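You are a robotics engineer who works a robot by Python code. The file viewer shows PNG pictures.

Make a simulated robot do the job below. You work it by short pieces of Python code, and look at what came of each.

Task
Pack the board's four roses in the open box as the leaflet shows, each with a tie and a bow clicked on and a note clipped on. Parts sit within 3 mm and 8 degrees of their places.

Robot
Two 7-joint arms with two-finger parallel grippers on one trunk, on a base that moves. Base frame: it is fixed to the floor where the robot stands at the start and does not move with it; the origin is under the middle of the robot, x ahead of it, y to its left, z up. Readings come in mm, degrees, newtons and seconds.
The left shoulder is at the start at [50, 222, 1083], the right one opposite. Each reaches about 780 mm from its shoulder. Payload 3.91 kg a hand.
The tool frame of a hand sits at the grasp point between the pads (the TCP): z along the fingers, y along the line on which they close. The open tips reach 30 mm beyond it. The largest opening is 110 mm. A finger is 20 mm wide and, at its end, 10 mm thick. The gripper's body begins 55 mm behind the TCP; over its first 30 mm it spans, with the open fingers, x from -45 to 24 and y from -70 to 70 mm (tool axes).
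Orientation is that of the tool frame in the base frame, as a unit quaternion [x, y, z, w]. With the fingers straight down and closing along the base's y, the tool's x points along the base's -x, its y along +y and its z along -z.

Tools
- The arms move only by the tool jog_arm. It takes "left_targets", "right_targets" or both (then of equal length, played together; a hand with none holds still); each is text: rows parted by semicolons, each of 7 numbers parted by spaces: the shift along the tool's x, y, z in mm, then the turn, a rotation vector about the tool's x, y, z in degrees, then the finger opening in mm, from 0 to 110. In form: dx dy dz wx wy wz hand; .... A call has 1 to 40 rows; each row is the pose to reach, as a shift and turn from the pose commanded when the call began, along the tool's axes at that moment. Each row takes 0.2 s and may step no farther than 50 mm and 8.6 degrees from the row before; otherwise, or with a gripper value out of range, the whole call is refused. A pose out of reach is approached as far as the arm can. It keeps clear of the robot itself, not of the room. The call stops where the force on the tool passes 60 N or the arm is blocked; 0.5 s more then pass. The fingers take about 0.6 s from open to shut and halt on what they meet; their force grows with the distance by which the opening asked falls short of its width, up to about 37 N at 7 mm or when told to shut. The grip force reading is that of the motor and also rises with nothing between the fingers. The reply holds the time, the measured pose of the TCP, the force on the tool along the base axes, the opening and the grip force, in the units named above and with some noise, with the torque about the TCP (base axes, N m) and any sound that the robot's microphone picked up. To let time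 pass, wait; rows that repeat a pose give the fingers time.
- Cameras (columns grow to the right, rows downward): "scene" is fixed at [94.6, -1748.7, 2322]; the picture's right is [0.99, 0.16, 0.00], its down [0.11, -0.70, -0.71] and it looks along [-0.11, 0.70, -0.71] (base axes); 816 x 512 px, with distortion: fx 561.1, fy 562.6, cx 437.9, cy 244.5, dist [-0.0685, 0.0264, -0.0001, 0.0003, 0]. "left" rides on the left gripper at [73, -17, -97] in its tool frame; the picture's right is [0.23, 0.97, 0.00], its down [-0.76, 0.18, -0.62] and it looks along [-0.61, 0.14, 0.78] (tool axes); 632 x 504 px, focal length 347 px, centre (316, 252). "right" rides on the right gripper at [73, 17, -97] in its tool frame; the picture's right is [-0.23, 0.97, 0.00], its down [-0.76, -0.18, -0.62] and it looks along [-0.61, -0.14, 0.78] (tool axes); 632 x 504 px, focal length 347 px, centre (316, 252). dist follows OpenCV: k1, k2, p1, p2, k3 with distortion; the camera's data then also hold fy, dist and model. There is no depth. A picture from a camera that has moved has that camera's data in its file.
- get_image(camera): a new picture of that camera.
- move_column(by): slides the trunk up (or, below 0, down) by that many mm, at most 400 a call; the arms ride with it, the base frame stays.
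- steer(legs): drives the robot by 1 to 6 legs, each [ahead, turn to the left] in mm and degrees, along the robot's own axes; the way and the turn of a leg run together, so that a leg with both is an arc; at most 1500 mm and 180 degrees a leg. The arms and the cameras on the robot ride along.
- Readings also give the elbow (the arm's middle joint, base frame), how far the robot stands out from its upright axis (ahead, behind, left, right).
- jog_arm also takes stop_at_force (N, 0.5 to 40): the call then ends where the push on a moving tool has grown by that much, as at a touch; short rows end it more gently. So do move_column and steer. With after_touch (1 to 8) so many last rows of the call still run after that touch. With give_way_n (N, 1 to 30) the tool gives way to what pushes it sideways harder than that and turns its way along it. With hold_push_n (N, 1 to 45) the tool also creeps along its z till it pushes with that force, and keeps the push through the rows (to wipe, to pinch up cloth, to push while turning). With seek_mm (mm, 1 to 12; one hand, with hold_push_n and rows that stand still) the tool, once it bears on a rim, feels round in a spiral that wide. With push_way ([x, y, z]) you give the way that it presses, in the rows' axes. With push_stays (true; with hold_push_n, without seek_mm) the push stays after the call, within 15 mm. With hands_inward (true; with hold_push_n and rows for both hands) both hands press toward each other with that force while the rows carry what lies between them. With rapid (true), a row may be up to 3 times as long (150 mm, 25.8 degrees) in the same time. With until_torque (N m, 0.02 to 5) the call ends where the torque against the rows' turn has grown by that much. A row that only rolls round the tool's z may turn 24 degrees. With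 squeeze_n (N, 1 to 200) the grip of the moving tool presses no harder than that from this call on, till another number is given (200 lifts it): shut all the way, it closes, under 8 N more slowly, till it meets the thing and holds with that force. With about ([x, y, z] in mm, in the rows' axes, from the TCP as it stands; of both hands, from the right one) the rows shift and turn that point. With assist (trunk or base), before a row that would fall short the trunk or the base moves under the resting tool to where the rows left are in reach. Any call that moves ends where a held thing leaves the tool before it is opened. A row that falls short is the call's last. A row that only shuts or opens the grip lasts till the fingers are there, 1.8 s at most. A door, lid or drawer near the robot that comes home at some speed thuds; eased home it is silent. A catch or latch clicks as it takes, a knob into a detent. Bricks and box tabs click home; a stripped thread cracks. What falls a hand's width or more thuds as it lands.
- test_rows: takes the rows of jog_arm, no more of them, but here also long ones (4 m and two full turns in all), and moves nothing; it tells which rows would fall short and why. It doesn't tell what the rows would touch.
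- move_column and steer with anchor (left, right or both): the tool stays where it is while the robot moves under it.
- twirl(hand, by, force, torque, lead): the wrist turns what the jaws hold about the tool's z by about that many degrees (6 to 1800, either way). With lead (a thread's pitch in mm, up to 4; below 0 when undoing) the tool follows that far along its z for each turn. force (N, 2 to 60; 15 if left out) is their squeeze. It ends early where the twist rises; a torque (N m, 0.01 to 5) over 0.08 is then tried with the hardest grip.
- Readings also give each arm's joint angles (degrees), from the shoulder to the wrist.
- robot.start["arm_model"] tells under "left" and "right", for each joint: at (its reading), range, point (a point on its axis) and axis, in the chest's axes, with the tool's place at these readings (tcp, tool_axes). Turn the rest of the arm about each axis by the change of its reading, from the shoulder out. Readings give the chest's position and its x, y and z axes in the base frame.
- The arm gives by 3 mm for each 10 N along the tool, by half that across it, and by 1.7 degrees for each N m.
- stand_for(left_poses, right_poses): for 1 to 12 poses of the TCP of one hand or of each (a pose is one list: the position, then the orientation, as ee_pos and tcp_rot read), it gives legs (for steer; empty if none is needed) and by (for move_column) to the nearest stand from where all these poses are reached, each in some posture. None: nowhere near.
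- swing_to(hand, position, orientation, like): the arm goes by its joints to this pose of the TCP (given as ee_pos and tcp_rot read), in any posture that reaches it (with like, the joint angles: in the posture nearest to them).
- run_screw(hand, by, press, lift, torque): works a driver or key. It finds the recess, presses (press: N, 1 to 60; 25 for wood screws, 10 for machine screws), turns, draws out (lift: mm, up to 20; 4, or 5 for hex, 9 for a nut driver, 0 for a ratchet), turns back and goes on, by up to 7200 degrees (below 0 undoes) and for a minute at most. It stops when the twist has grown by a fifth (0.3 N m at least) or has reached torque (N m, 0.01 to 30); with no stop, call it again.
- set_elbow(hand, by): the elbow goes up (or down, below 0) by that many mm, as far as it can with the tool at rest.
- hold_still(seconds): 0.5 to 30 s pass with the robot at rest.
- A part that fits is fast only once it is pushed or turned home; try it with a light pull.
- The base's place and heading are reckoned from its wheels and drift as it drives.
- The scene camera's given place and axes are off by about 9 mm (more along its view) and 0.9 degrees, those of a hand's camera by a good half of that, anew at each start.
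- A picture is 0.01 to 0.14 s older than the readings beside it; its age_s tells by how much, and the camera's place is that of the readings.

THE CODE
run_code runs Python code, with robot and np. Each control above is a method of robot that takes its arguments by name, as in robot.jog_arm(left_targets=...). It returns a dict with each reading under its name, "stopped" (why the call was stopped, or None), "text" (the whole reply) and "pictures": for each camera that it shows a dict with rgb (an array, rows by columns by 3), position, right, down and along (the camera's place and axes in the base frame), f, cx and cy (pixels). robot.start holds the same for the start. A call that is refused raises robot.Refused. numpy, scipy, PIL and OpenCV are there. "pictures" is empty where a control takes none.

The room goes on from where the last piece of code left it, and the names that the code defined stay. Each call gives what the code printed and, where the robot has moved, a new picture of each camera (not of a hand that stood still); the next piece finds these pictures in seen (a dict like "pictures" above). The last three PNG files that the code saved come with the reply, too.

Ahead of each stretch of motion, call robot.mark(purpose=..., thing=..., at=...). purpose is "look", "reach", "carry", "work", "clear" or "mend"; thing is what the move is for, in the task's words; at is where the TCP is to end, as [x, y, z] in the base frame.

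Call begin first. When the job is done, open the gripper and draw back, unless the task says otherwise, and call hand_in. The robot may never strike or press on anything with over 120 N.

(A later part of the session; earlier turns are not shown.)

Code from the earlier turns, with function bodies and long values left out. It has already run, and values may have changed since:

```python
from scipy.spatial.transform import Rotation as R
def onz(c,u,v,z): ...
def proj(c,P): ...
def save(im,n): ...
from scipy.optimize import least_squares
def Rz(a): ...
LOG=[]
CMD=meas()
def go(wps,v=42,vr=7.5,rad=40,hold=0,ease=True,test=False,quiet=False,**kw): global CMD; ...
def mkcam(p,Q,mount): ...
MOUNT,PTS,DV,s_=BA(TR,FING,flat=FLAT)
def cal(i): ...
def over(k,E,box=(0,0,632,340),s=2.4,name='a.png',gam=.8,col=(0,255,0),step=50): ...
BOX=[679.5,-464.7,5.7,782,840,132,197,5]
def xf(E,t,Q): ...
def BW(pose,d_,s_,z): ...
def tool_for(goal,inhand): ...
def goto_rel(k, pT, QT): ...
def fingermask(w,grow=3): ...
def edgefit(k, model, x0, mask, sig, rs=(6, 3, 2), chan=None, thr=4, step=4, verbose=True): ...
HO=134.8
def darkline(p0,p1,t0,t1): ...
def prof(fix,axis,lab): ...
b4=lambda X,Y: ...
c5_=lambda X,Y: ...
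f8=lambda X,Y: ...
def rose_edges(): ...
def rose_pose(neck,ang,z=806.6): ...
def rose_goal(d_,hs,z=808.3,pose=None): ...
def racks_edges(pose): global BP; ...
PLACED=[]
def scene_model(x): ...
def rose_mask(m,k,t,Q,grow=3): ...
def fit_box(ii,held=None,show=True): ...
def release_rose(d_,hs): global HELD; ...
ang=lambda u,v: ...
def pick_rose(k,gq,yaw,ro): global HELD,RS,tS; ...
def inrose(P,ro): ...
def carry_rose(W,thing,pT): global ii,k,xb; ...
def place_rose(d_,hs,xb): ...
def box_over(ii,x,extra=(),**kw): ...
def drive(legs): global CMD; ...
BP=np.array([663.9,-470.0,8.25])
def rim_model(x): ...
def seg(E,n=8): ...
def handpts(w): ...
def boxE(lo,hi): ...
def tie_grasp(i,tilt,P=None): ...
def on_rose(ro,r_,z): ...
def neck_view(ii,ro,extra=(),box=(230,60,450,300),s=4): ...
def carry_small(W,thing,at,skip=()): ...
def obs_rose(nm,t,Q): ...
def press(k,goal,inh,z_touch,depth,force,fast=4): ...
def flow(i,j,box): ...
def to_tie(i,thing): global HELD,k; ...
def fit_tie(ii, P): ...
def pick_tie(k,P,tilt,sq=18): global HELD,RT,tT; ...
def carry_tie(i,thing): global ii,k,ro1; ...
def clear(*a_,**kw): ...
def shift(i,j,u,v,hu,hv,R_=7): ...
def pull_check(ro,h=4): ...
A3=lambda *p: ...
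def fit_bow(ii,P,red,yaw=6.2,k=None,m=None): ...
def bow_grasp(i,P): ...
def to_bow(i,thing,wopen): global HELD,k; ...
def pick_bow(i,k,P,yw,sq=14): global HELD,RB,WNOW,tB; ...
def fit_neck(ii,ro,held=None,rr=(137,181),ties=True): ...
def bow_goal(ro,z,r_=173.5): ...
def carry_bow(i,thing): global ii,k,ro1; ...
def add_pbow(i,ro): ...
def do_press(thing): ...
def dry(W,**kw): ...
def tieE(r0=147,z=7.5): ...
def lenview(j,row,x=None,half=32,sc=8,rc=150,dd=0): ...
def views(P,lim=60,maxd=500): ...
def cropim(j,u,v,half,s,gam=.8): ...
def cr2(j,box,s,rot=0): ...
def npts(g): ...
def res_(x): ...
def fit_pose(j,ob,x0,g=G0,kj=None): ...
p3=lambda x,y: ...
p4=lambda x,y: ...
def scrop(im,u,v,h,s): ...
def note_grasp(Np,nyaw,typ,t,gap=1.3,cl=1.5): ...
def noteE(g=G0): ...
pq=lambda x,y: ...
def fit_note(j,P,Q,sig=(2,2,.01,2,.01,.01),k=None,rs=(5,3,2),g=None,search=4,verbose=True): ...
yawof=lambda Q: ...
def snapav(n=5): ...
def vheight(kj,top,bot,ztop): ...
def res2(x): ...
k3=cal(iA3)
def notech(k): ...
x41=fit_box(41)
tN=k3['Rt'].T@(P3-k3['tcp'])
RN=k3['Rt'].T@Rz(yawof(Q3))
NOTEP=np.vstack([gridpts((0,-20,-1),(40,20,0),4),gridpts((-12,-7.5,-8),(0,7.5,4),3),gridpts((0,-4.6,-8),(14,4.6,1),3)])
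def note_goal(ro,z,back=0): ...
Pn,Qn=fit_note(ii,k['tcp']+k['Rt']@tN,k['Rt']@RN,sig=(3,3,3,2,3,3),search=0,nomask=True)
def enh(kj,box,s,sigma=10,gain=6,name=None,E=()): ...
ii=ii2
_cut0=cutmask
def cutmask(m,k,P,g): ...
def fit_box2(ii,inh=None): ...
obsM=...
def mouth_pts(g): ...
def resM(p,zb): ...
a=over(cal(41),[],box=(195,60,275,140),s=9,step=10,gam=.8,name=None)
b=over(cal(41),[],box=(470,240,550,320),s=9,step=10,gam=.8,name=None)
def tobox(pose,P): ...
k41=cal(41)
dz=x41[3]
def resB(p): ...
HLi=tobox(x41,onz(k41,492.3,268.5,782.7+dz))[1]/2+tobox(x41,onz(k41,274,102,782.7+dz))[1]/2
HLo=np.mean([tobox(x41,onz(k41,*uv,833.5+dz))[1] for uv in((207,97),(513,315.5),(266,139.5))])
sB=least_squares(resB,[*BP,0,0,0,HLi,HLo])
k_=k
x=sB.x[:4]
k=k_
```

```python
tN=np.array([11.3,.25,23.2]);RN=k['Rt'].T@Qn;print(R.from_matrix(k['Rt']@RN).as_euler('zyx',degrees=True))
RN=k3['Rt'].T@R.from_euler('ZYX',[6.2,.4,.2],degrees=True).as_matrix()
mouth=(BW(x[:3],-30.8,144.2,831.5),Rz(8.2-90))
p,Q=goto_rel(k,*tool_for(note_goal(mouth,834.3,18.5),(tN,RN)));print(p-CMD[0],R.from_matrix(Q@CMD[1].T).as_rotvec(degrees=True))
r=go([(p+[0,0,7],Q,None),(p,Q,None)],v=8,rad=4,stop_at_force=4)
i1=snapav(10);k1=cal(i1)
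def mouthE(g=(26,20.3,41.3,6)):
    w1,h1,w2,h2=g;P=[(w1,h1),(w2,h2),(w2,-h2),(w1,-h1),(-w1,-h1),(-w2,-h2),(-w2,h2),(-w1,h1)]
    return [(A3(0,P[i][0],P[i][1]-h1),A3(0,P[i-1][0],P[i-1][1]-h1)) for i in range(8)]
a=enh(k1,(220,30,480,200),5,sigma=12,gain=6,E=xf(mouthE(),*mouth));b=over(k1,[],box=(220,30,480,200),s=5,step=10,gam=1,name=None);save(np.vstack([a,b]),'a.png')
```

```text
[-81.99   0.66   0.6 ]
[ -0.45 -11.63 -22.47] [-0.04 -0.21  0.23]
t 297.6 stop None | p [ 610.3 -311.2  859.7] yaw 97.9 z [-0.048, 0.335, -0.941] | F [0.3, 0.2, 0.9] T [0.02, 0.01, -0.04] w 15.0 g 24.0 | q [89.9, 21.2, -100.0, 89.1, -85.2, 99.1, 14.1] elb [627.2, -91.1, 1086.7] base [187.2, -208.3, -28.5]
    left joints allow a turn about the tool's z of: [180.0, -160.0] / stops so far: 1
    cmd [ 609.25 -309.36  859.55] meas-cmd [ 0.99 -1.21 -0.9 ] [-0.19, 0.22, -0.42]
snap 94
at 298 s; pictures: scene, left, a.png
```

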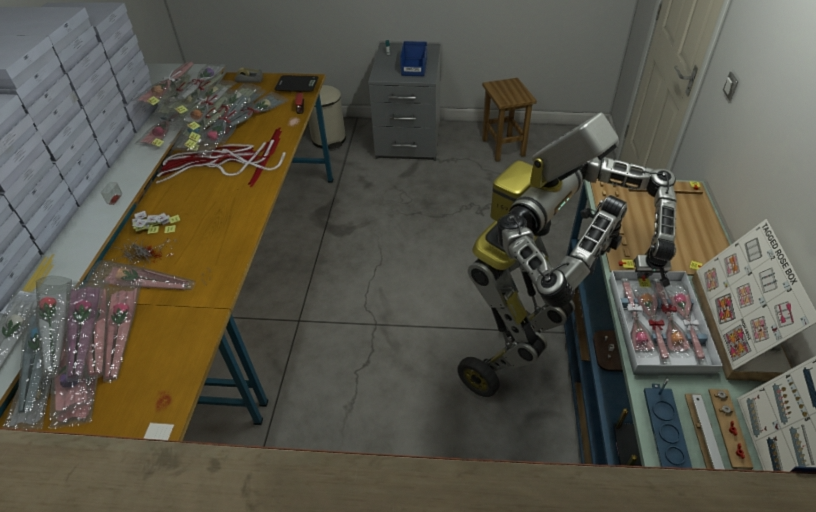

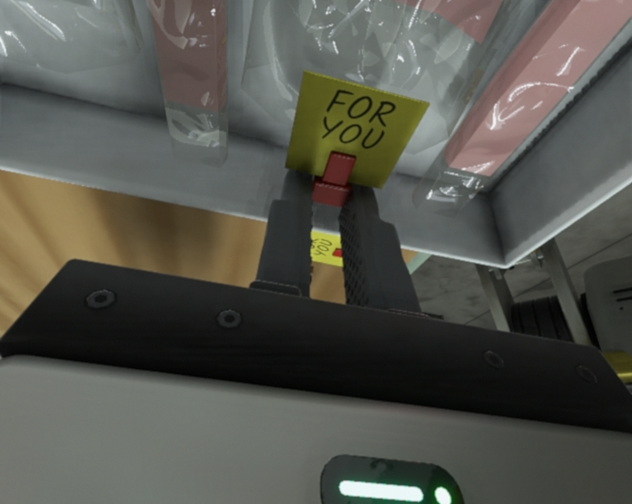

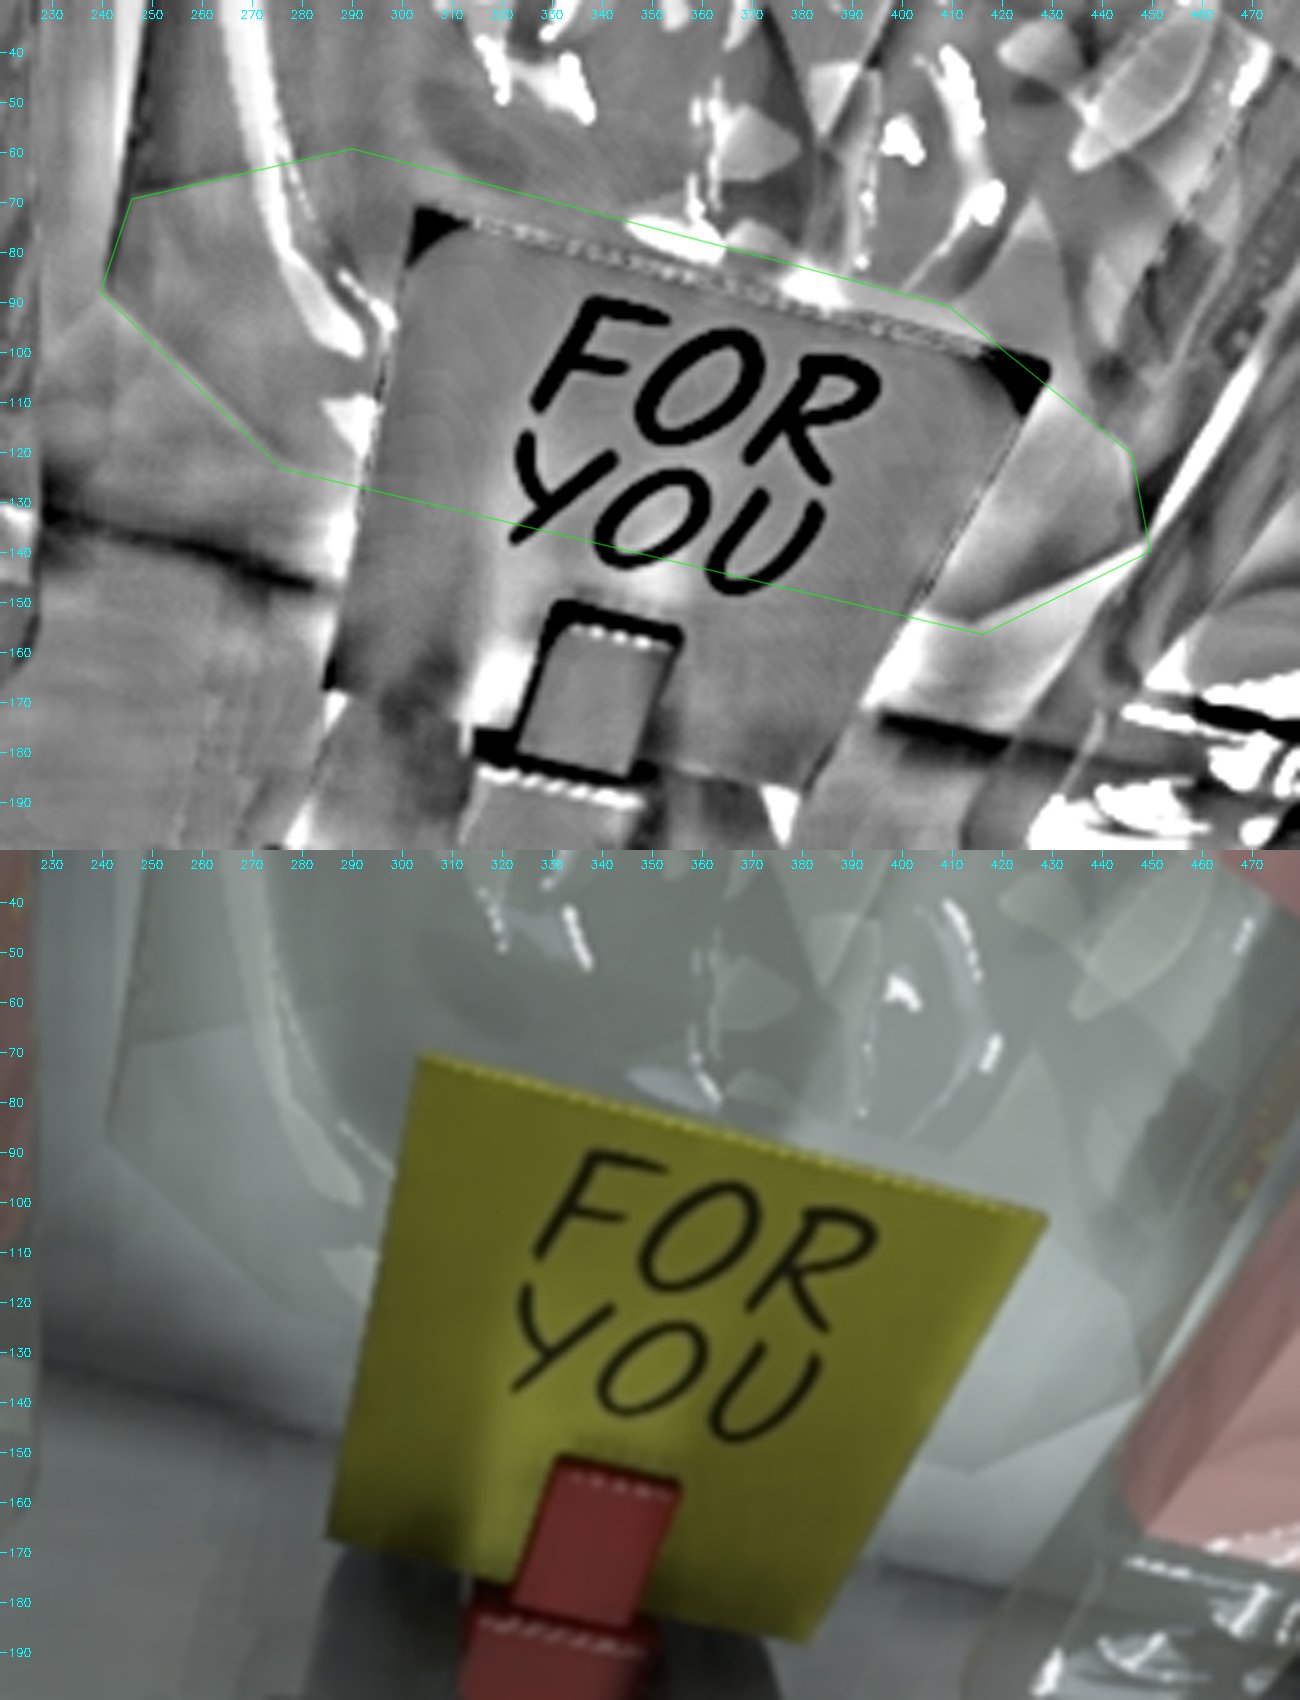

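```python
a=over(k1,[],box=(450,165,550,290),s=7,step=10,gam=.8,name=None);b=over(k1,[],box=(0,65,100,190),s=7,step=10,gam=.7,name=None)
save(np.hstack([b,a]),'a.png')
a=enh(k1,(230,55,300,135),10,sigma=14,gain=10);b=enh(k1,(395,100,465,180),10,sigma=14,gain=8);save(np.hstack([a,b]),'b.png')
```

```text
at 298 s; pictures: a.png, b.png
```

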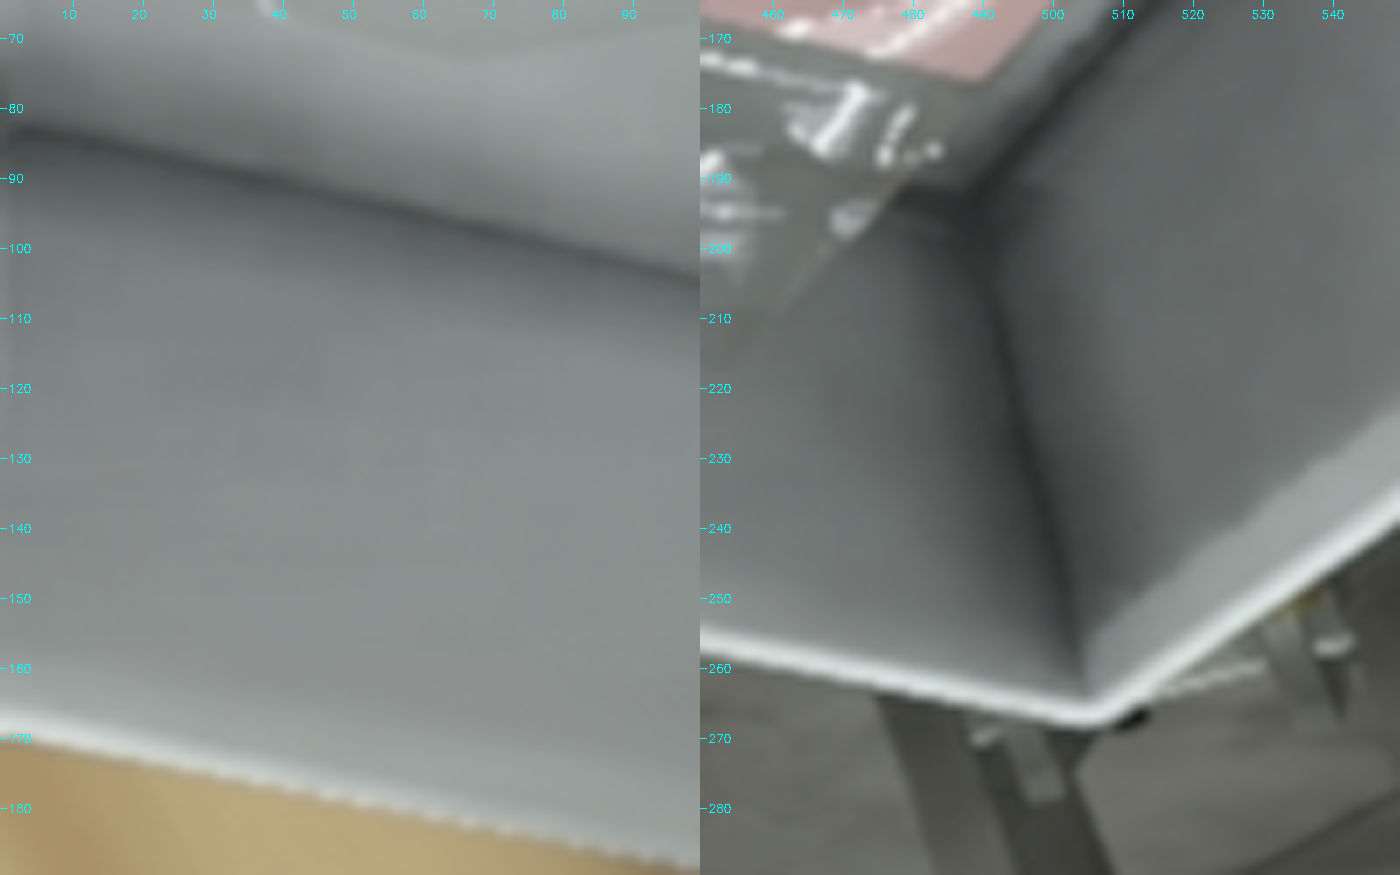

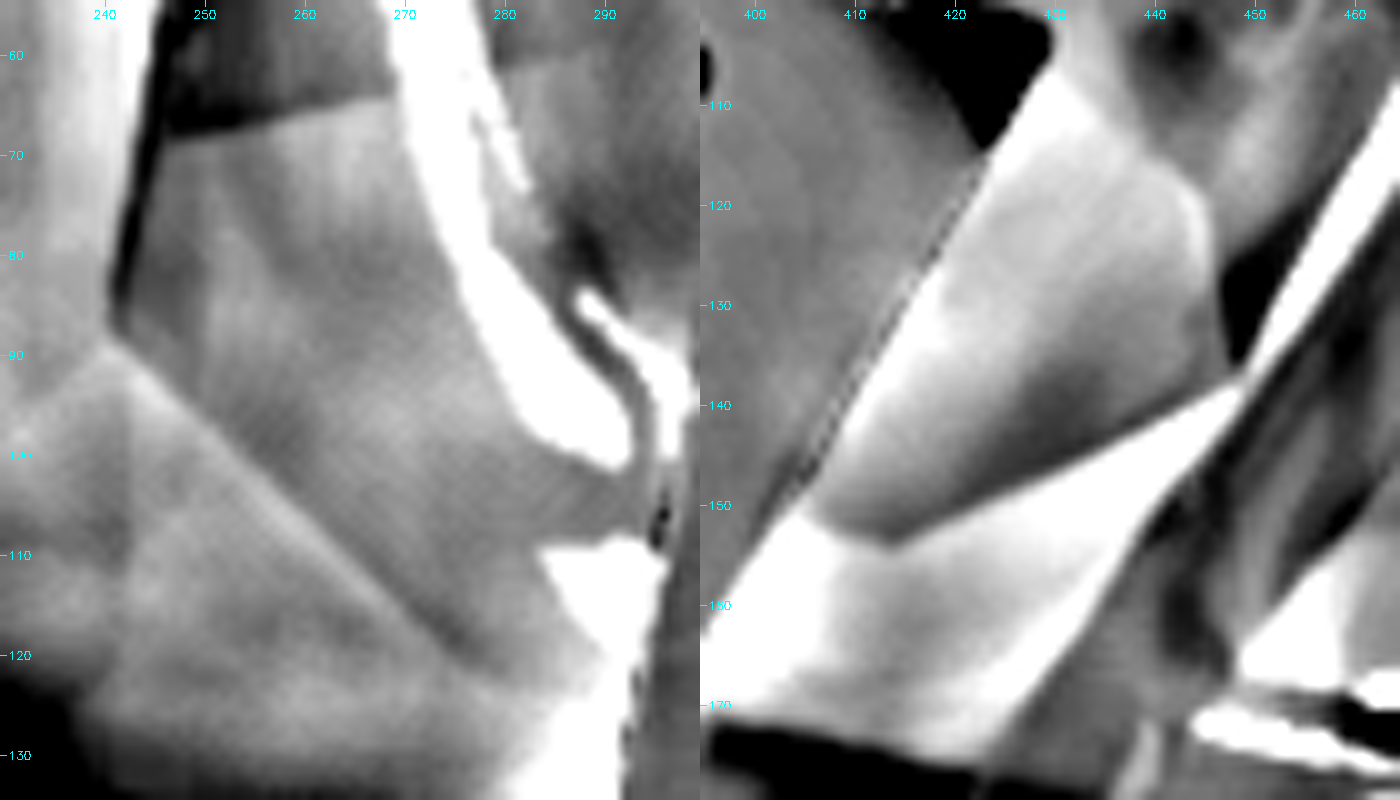

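```python
obsM1={(-1,'us'):(240.3,87.3),(-1,'ls'):(245.6,69),(-1,'t'):(278,123),(1,'t'):(413.8,154.2),(1,'us'):(448.5,137.3),(1,'ls'):(445,120)}
obsM0=dict(obsM);obsM0[(1,'ls')]=(456.5,64)
c0,c1=LOG[ii]['cmd'],LOG[i1]['cmd'];dR=c1[1]@c0[1].T;dp=c1[0]-c0[0];ka=cal(ii)
def cams(p):
    A=R.from_rotvec(p[0:3],degrees=True).as_matrix();Qa=A@ka['Rt'];Qb=R.from_rotvec(p[3:6],degrees=True).as_matrix()@A@dR@ka['Rt']
    pb=ka['tcp']+dp+p[6:9];return mkcam(ka['tcp'],Qa,MOUNT),mkcam(pb,Qb,MOUNT),pb,Qb
def resJ(p,prior=1):
    A,B,_,_=cams(p);pose=p[9:12];dz=p[12];hi,ho=p[13:15];d,s_,zt,roll,myaw=p[15:20];g=p[20:24];o=[]
    for kk,pts,lines,M_ in ((A,[((132.2,hi,782.7),(15.5,37.3)),((-132.2,hi,782.7),(494.5,151.5)),((-HO,ho,833.5),(514.3,221.5))],[(0,112.8,833.5,1,ho),(460,209.6,833.5,1,ho),(560,183.5,833.5,0,-HO),(100,56,782.7,1,hi)],obsM0),
                            (B,[((132.2,hi,782.7),(1.5,82)),((-132.2,hi,782.7),(487.3,193)),((-HO,ho,833.5),(506,269))],[(0,169.7,833.5,1,ho),(100,188.5,833.5,1,ho),(450,258.3,833.5,1,ho),(550,238.8,833.5,0,-HO),(100,103.7,782.7,1,hi)],obsM1)):
        for P,uv in pts:o+=list((proj(kk,BW(pose,P[0],P[1],P[2]+dz))[0]-uv)/.8)
        for u,v,z,ax_,val in lines:o.append((tobox(pose,onz(kk,u,v,z+dz))[ax_]-val)/.35)
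        M=mouth_pts(g)
        for (sg,nm),uv in M_.items():
            y,z=M[nm];y*=-sg;c,s2=np.cos(np.radians(roll)),np.sin(np.radians(roll))
            o+=list((proj(kk,BW(pose,d+y*c-z*s2,s_+y*np.radians(myaw),zt-g[1]+y*s2+z*c))[0]-uv)/.6)
    o+=list(p[0:3]/.3)+list(p[3:6]/.12)+list(p[6:9]/.35)+[(hi-195.5)/.5,(ho-199.8)/.5,dz/1.2,(pose[0]-663.5)/1.5,(pose[1]+470.5)/1.5,(pose[2]-8.2)/.3,myaw/.5,roll/1]
    return o+[prior*(s_-143.6)/1,prior*(zt-g[1]-dz-810)/1]
for prior in(0,1):
    sJ=least_squares(resJ,np.r_[np.zeros(9),*BP,0,195.5,199.8,-30.8,144,831,0,0,26,20.3,41.3,6],args=(prior,));p=sJ.x
    cov=np.linalg.inv(sJ.jac.T@sJ.jac);A,B,pb,Qb=cams(p);Pn=pb+Qb@tN
    print(p,'\n sd zt',np.sqrt(cov[17,17]),'rms',np.sqrt(np.mean(sJ.fun**2)),'note',tobox(p[9:12],Pn),'card top above film',Pn[2]-p[17],'pitch',R.from_matrix(Qb@RN).as_euler('ZYX',degrees=True))
```

```text
[   0.13   -0.08   -0.11    0.     -0.13   -0.04    0.28   -0.19    0.03
  663.95 -469.5     8.18    1.4   196.37  199.03  -30.98  144.16  831.58
    0.08    0.16   25.61   20.03   41.27    5.61] 
 sd zt 1.1362117453419358 rms 0.7729261843239021 note [-30.78 162.11 834.33] card top above film 2.7510825861680814 pitch [-81.95   0.09   0.23]
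[   0.13   -0.07   -0.11    0.     -0.13   -0.04    0.28   -0.19    0.03
  663.92 -469.42    8.17    1.39  196.32  198.97  -30.96  144.06  831.62
    0.08    0.16   25.6    20.02   41.25    5.61] 
 sd zt 0.7013163329169954 rms 0.7757331499085601 note [-30.76 162.04 834.33] card top above film 2.704383834699115 pitch [-81.95   0.1    0.22]
at 298 s; pictures: none, as the robot has not moved
```

```python
ed=Rz(8.2)[:,0];es=Rz(8.2)[:,1]
p0=CMD[0].copy()
robot.mark(purpose='work',thing='note onto the near orange rose',at=(p0-es*18+[0,0,-1.4]).tolist())
r=go([(p0+[0,0,-1.4]-ed*.2,None,None),(p0+[0,0,-1.4]-ed*.2-es*9,None,None)],v=1.5,rad=.5,ease=False,stop_at_force=2.5)
i2=snapav(8);k2=cal(i2)
mouth=(BW(p[9:12],p[15],p[16],p[17]),Rz(8.2-90));MG=(25.6,20,41.25,5.6)
def relcam(kref,jref,j):
    # camera of picture j, placed from a known camera pose (pb,Qb) by the commanded move
    a_,b_=LOG[jref]['cmd'],LOG[j]['cmd'];pp_=kref[0]+b_[0]-a_[0];QQ=b_[1]@a_[1].T@kref[1];kk=mkcam(pp_,QQ,MOUNT);kk.update(rgb=LOG[j]['rgb'],tcp=pp_,Rt=QQ);return kk
REF=(pb,Qb);k2=relcam(REF,i1,i2);PB=p[9:13].copy()
rimE=[(BW(PB,-HO,199,833.5+PB[3]),BW(PB,HO,199,833.5+PB[3])),(BW(PB,-HO,199,833.5+PB[3]),BW(PB,-HO,100,833.5+PB[3]))]
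a=enh(k2,(200,50,540,300),4,sigma=12,gain=6,E=xf(mouthE(MG),*mouth)+rimE);save(a,'a.png')
```

```text
t 299.4 stop None | p [ 611.8 -320.5  858.5] yaw 97.9 z [-0.048, 0.335, -0.941] | F [0.1, -0.3, 0.1] T [0.01, -0.02, 0.03] w 15.0 g 23.7 | q [89.6, 19.4, -99.9, 86.6, -85.2, 99.2, 13.4] elb [628.2, -99.7, 1090.0] base [187.2, -208.3, -28.5]
    left joints allow a turn about the tool's z of: [180.0, -160.0] / stops so far: 1
    cmd [ 610.33 -318.29  858.15] meas-cmd [ 1.31 -2.04 -0.14] [-0.21, 0.19, -0.43]
snap 95
at 299 s; pictures: scene, left, a.png
```

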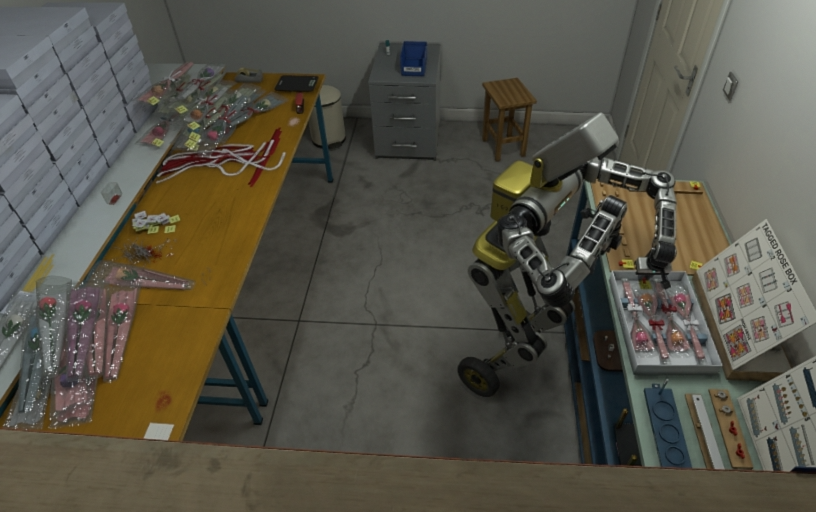

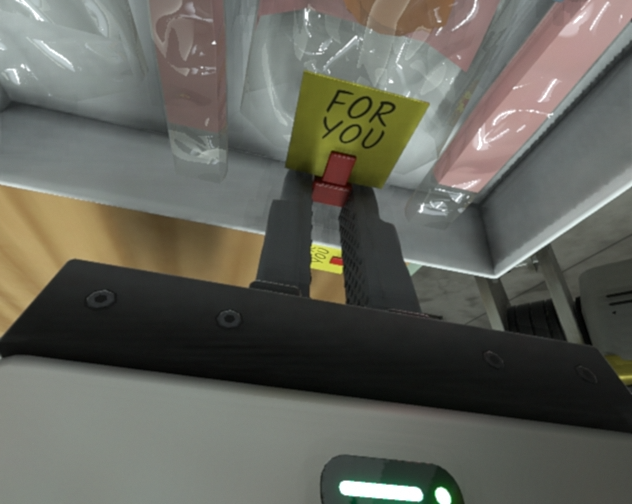

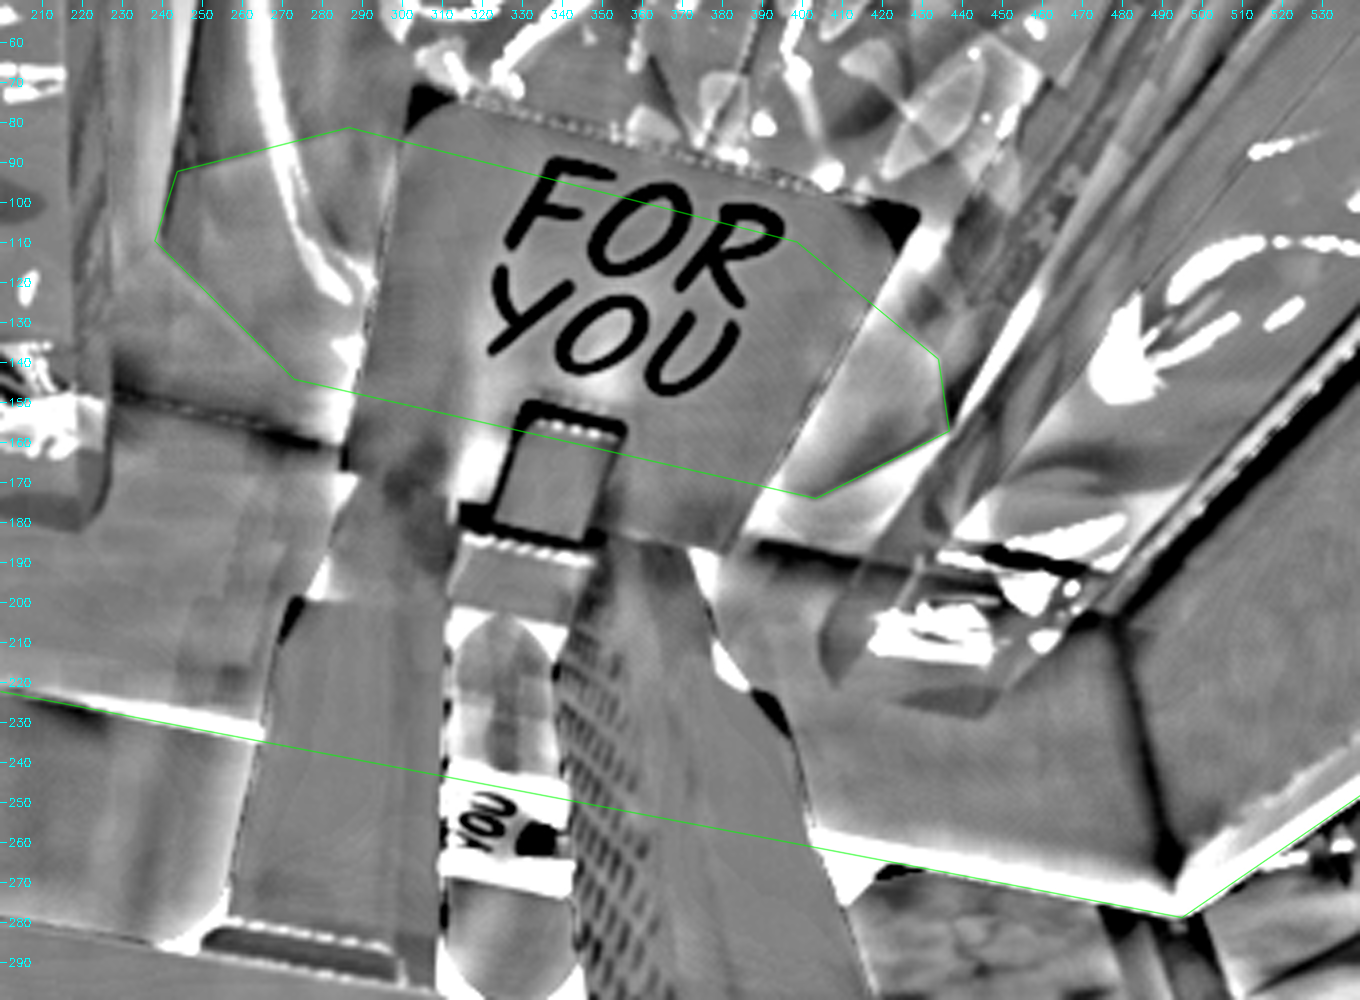

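```python
p0=CMD[0].copy()
r=go([(p0-es*10,None,None)],v=1.5,ease=False,stop_at_force=2.5);print(r['text'][-120:])
i3=snapav(8);k3_=relcam(REF,i1,i3)
a=enh(k3_,(200,50,540,300),4,sigma=12,gain=6,E=xf(mouthE(MG),*mouth)+rimE);save(a,'a.png')
```

```text
t 301.1 stop None | p [ 612.3 -330.4  859. ] yaw 97.7 z [-0.046, 0.336, -0.941] | F [0.1, -0.3, -0.1] T [0.01, -0.04, 0.0] w 15.0 g 23.9 | q [89.5, 17.5, -99.8, 84.1, -85.2, 99.4, 12.7] elb [625.3, -110.1, 1086.6] base [187.2, -208.3, -28.5]
    left joints allow a turn about the tool's z of: [180.0, -160.0] / stops so far: 1
    cmd [ 611.76 -328.2   858.15] meas-cmd [ 0.82 -1.23 -0.16] [-0.15, 0.18, -0.5]
on: [187.1, -206.9, 1093.2]
chest axes: [[0.8807, -0.4738, 0.0], [0.4738, 0.8807, 0.0], [0.0, 0.0, 1.0]]
stops so far: 1
snap 96
at 301 s; pictures: scene, left, a.png
```

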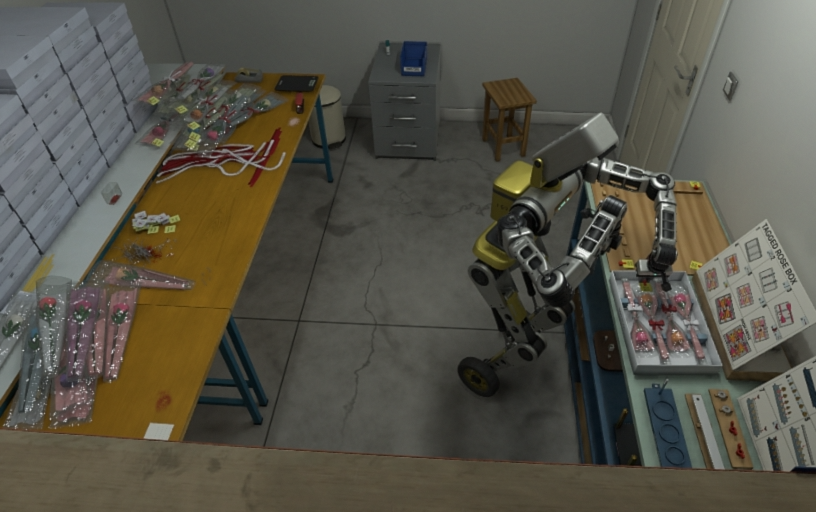

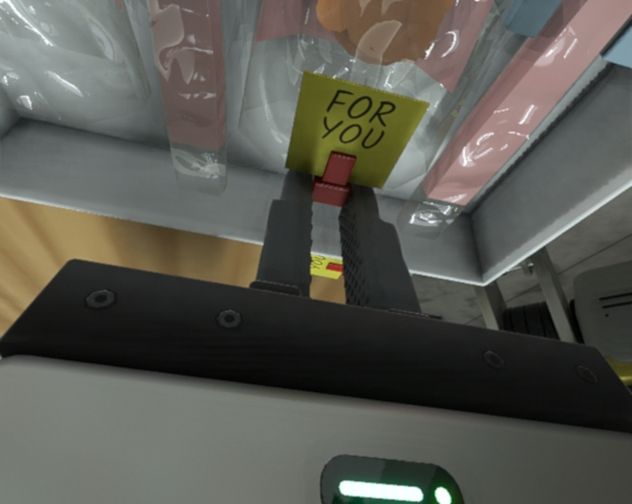

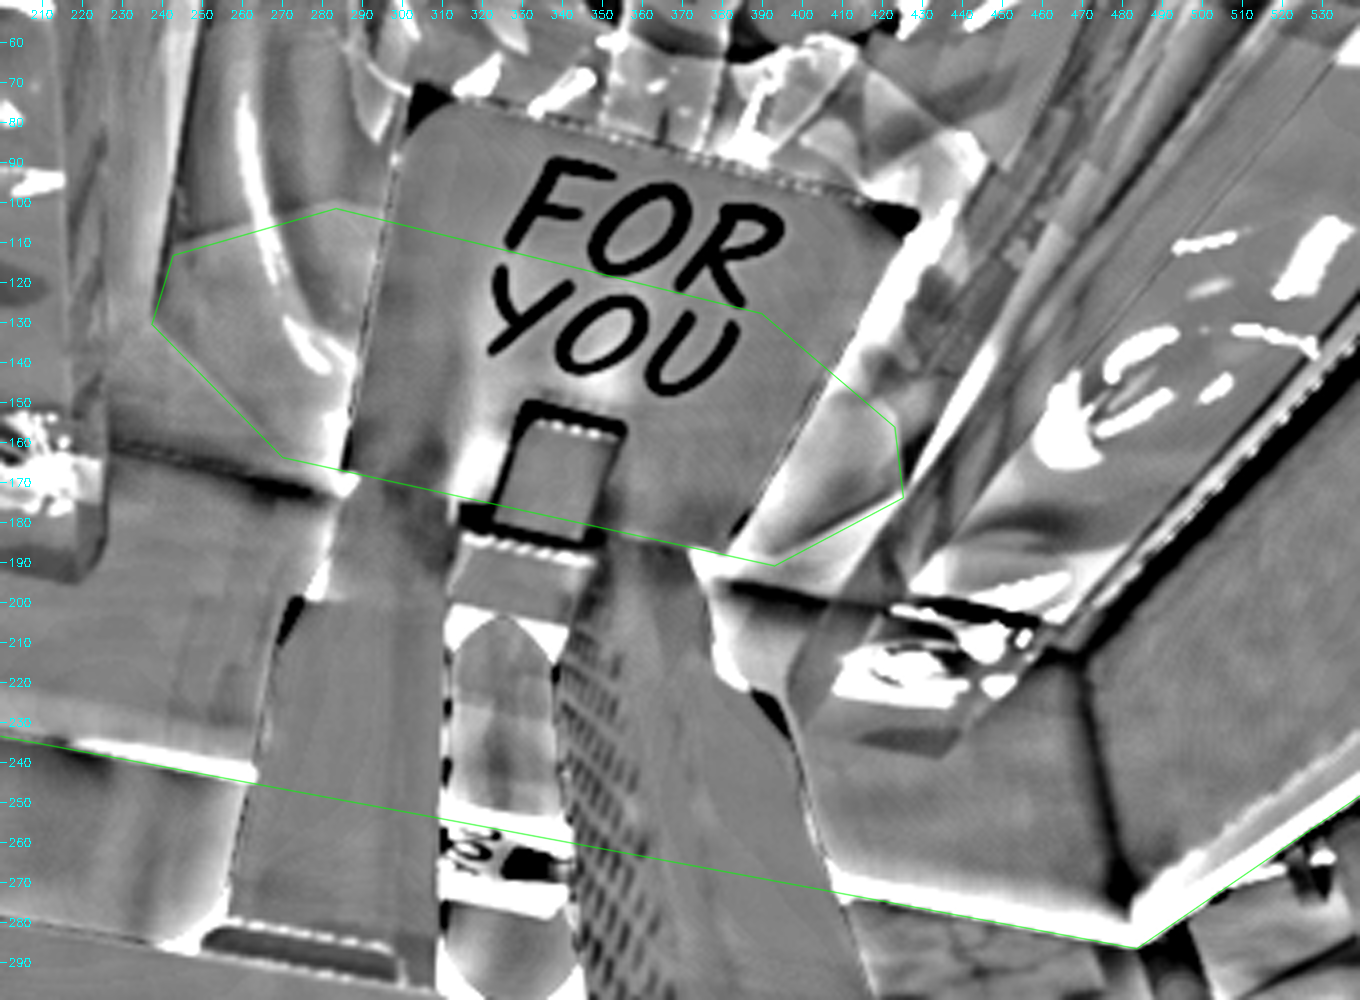

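```python
p0=CMD[0].copy()
r=go([(p0-es*2.5,None,None)],v=1.0,ease=False,stop_at_force=2.5);print(r['text'][-60:])
i4=snapav(8);k4_=relcam(REF,i1,i4)
for uv in ((345,40),(410,45),(275,25),(195,110),(470,170)):print(uv,shift(i3,i4,*uv,14,12))
a=enh(k4_,(200,50,540,300),4,sigma=12,gain=6,E=xf(mouthE(MG),*mouth)+rimE);save(a,'a.png')
```

```text
t 302.0 stop None | p [ 613.9 -333.5  858.7] yaw 97.9 z [-0.045, 0.332, -0.942] | F [0.2, 0.2, 0.5] T [0.02, -0.01, 0.0] w 15.0 g 23.8 | q [89.4, 17.1, -99.8, 83.5, -85.2, 99.4, 12.5] elb [625.4, -111.6, 1085.8] base [187.2, -208.3, -28.5]
    left joints allow a turn about the tool's z of: [180.0, -160.0] / stops so far: 1
    cmd [ 612.11 -330.67  858.15] meas-cmd [ 1.37 -1.7   0.22] [-0.25, 0.12, -0.4]
.0], [0.4738, 0.8806, 0.0], [0.0, 0.0, 1.0]]
stops so far: 1
snap 97
(345, 40) [0.55 0.09]
(410, 45) [-0.2   0.36]
(275, 25) [ 0.67 -0.21]
(195, 110) [1.03 4.87]
(470, 170) [-2.64  3.96]
at 302 s; pictures: scene, a.png
```

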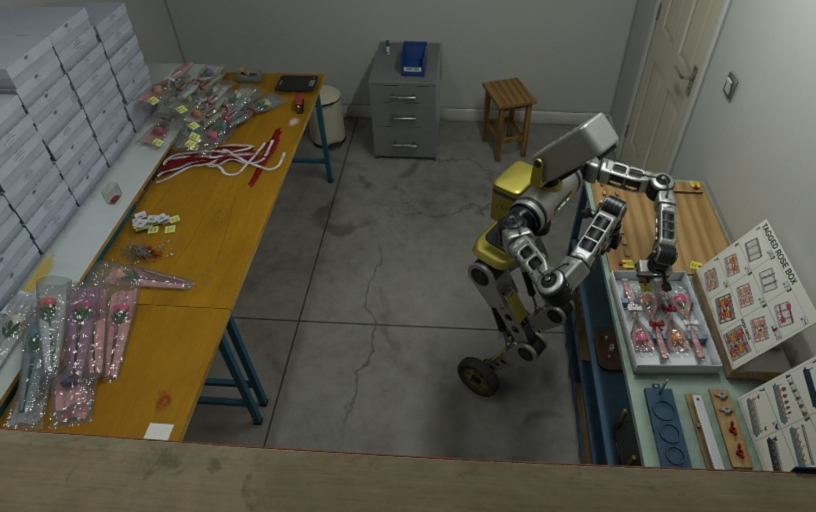

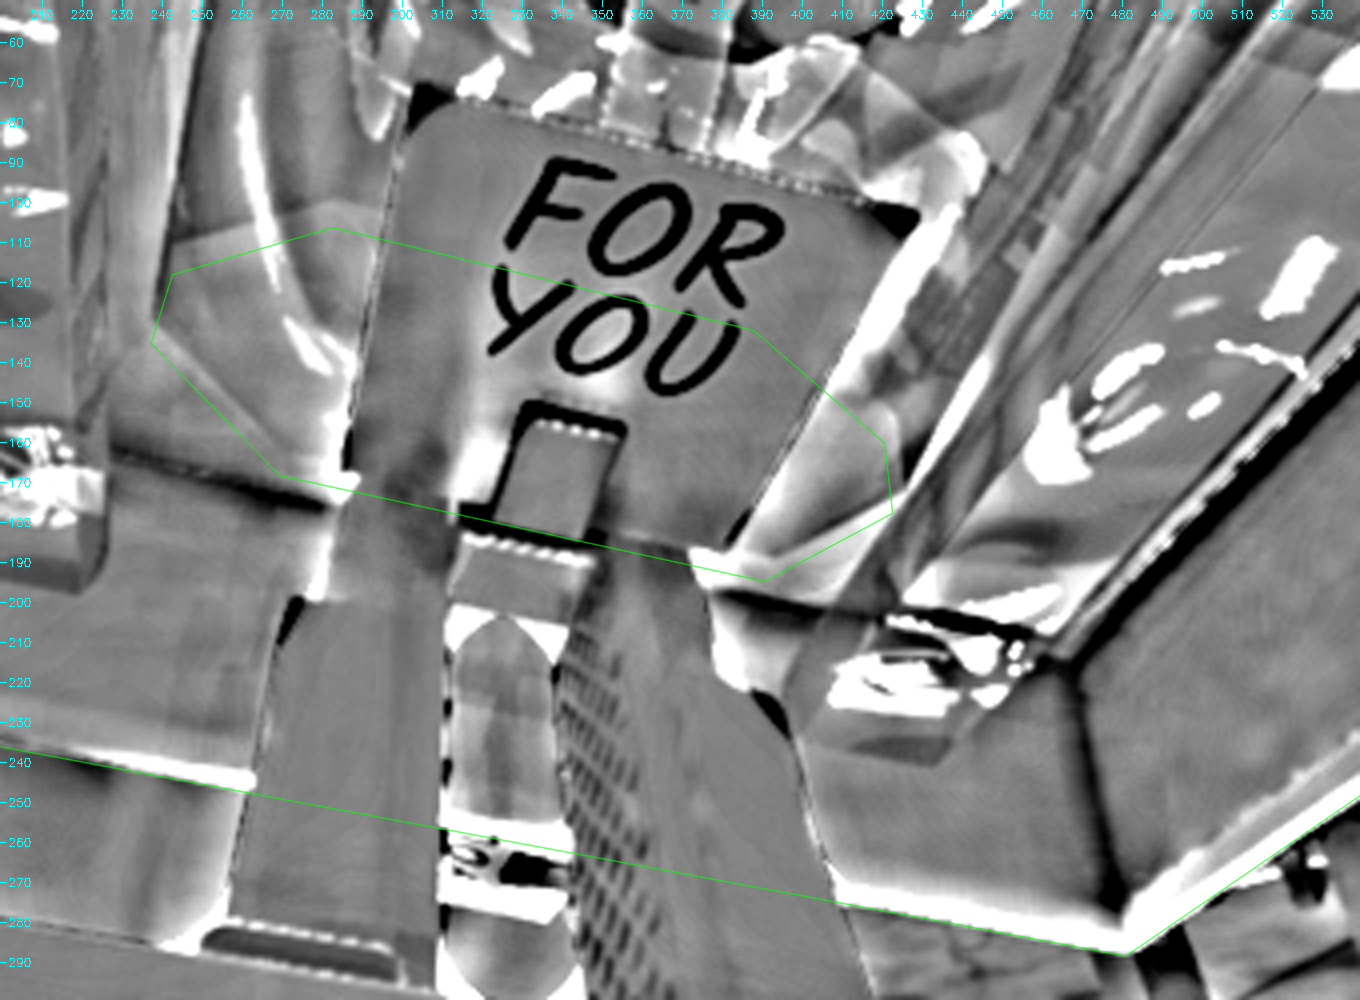

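```python
p0=CMD[0].copy();sc0=np.mean([robot.get_image(camera='scene')['pictures']['scene']['rgb'].astype(float) for _ in range(5)],0)
r=go([(p0-es*9,None,None)],v=.8,ease=False,stop_at_force=3);print(r['text'][-60:])
i5=snapav(8);k5_=relcam(REF,i1,i5)
for uv in ((345,40),(410,45),(275,25),(195,110),(470,170)):print(uv,shift(i4,i5,*uv,14,24))
print(robot.hold_still(seconds=.5)['left_wrist_force'])
a=enh(k5_,(200,50,540,320),4,sigma=12,gain=6,E=xf(mouthE(MG),*mouth)+rimE);save(a,'a.png')
```

```text
t 304.6 stop None | p [ 613.9 -340.4  857.5] yaw 97.7 z [-0.045, 0.335, -0.941] | F [-0.2, 1.4, 0.4] T [0.05, -0.02, 0.01] w 15.0 g 23.5 | q [89.3, 15.3, -99.6, 81.0, -85.1, 99.6, 11.7] elb [623.0, -119.6, 1085.9] base [187.2, -208.3, -28.5]
    left joints allow a turn about the tool's z of: [180.0, -160.0] / stops so far: 1
    cmd [ 613.39 -339.57  858.16] meas-cmd [ 1.24 -0.33 -0.8 ] [-0.14, 0.11, -0.54]
.4737, 0.8807, -0.0001], [0.0, 0.0001, 1.0]]
stops so far: 1
snap 98
(345, 40) [-0.04  0.01]
(410, 45) [-0.15  0.29]
(275, 25) [ 0.23 -6.02]
(195, 110) [-3.43  2.67]
(470, 170) [2.65 1.84]
[0.4, 1.5, 0.0]
at 305 s; pictures: scene, left, a.png
```

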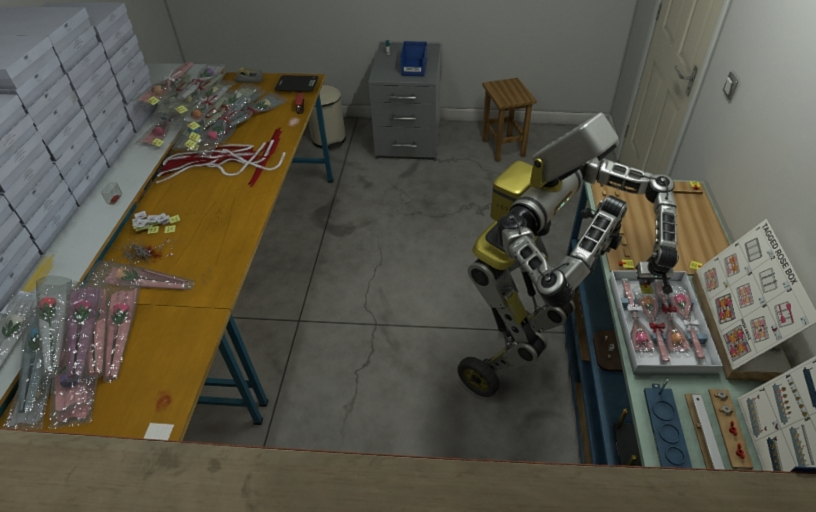

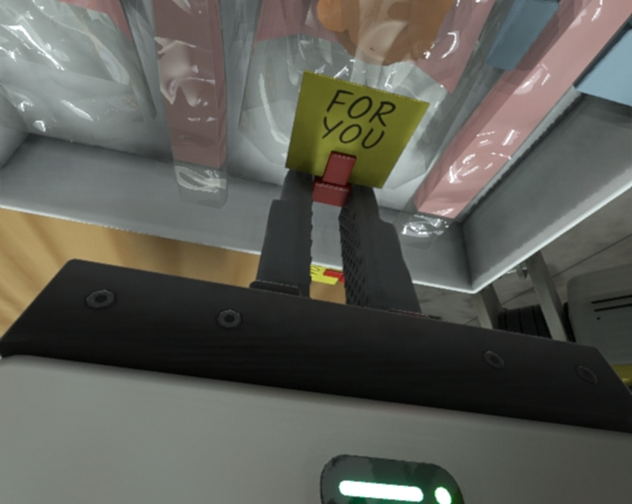

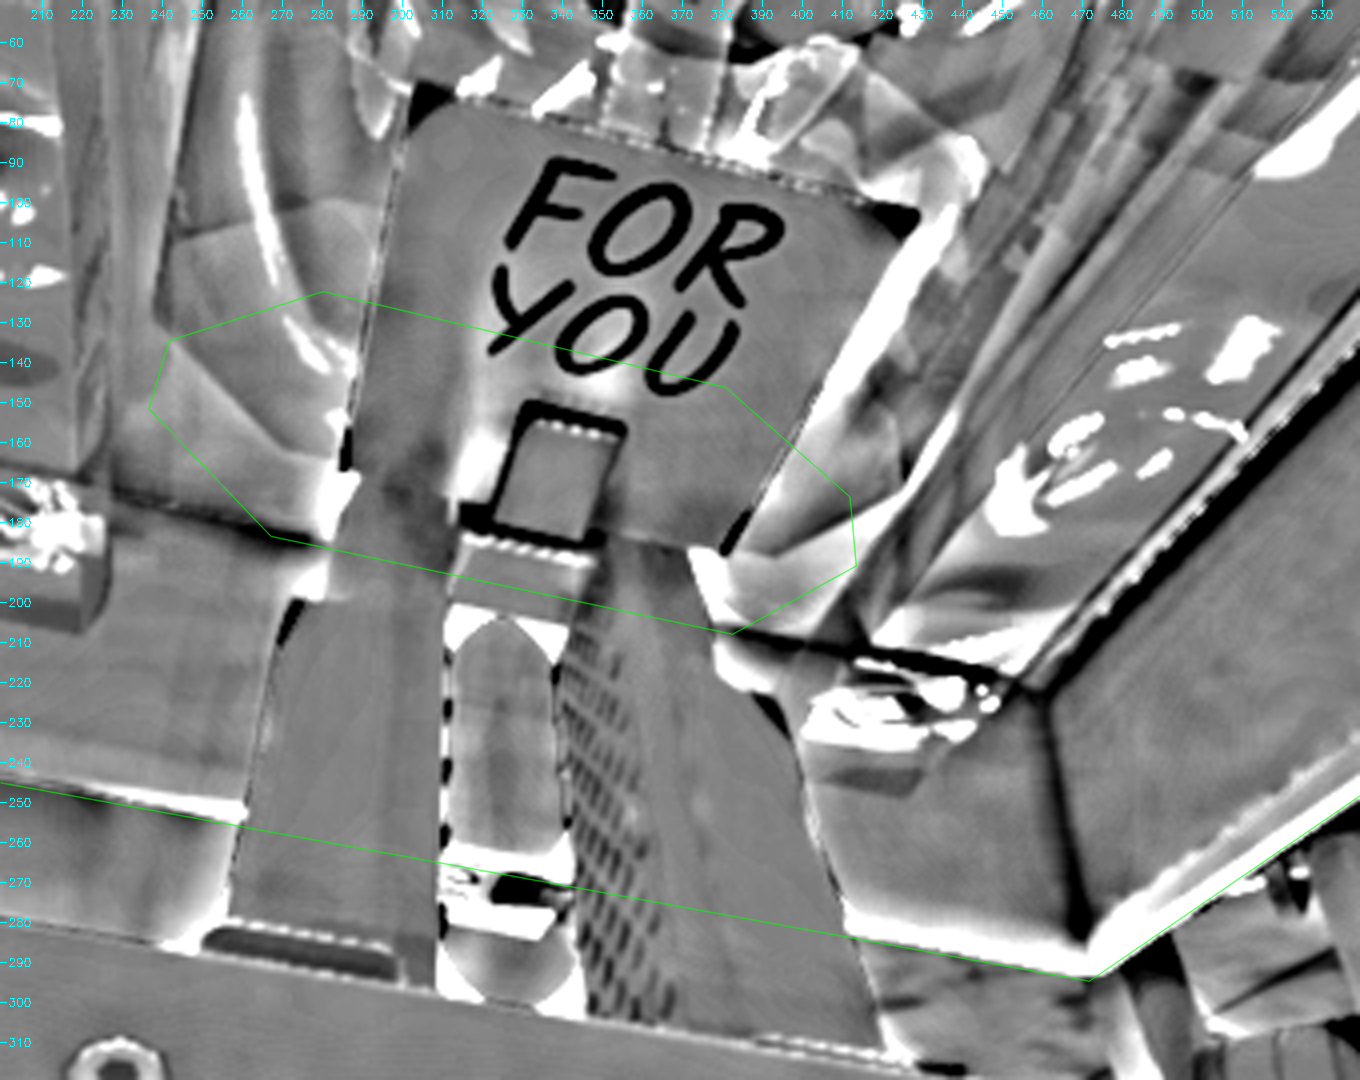

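```python
p0=CMD[0].copy()
robot.mark(purpose='work',thing='light pull on the note',at=(p0+es*3).tolist())
r=go([(p0+es*3,None,None)],v=1,ease=False,stop_at_force=3);print(r['text'][-60:])
i6=snapav(8);k6_=relcam(REF,i1,i6)
for uv in ((345,40),(410,45),(195,110),(470,170),(505,45)):print(uv,shift(i5,i6,*uv,14,14))
a=enh(k6_,(200,50,540,320),4,sigma=12,gain=6,E=xf(mouthE(MG),*mouth)+rimE);save(a,'a.png')
```

```text
t 306.0 stop None | p [ 613.7 -339.6  856.9] yaw 97.9 z [-0.047, 0.336, -0.941] | F [0.3, 0.5, 0.5] T [0.0, -0.02, -0.01] w 15.0 g 23.4 | q [89.3, 15.8, -99.6, 81.7, -85.2, 99.5, 12.0] elb [622.4, -118.5, 1086.8] base [187.2, -208.3, -28.5]
    left joints allow a turn about the tool's z of: [180.0, -160.0] / stops so far: 1
    cmd [ 612.97 -336.61  858.16] meas-cmd [ 1.25 -1.57 -0.75] [-0.11, 0.15, -0.43]
.0], [0.4738, 0.8806, 0.0], [0.0, 0.0, 1.0]]
stops so far: 1
snap 99
(345, 40) [ 1.76 -7.  ]
(410, 45) [ 1.99 -7.  ]
(195, 110) [-0.84 -4.02]
(470, 170) [ 2.29 -2.85]
(505, 45) [ 0.96 -1.96]
at 306 s; pictures: scene, a.png
```

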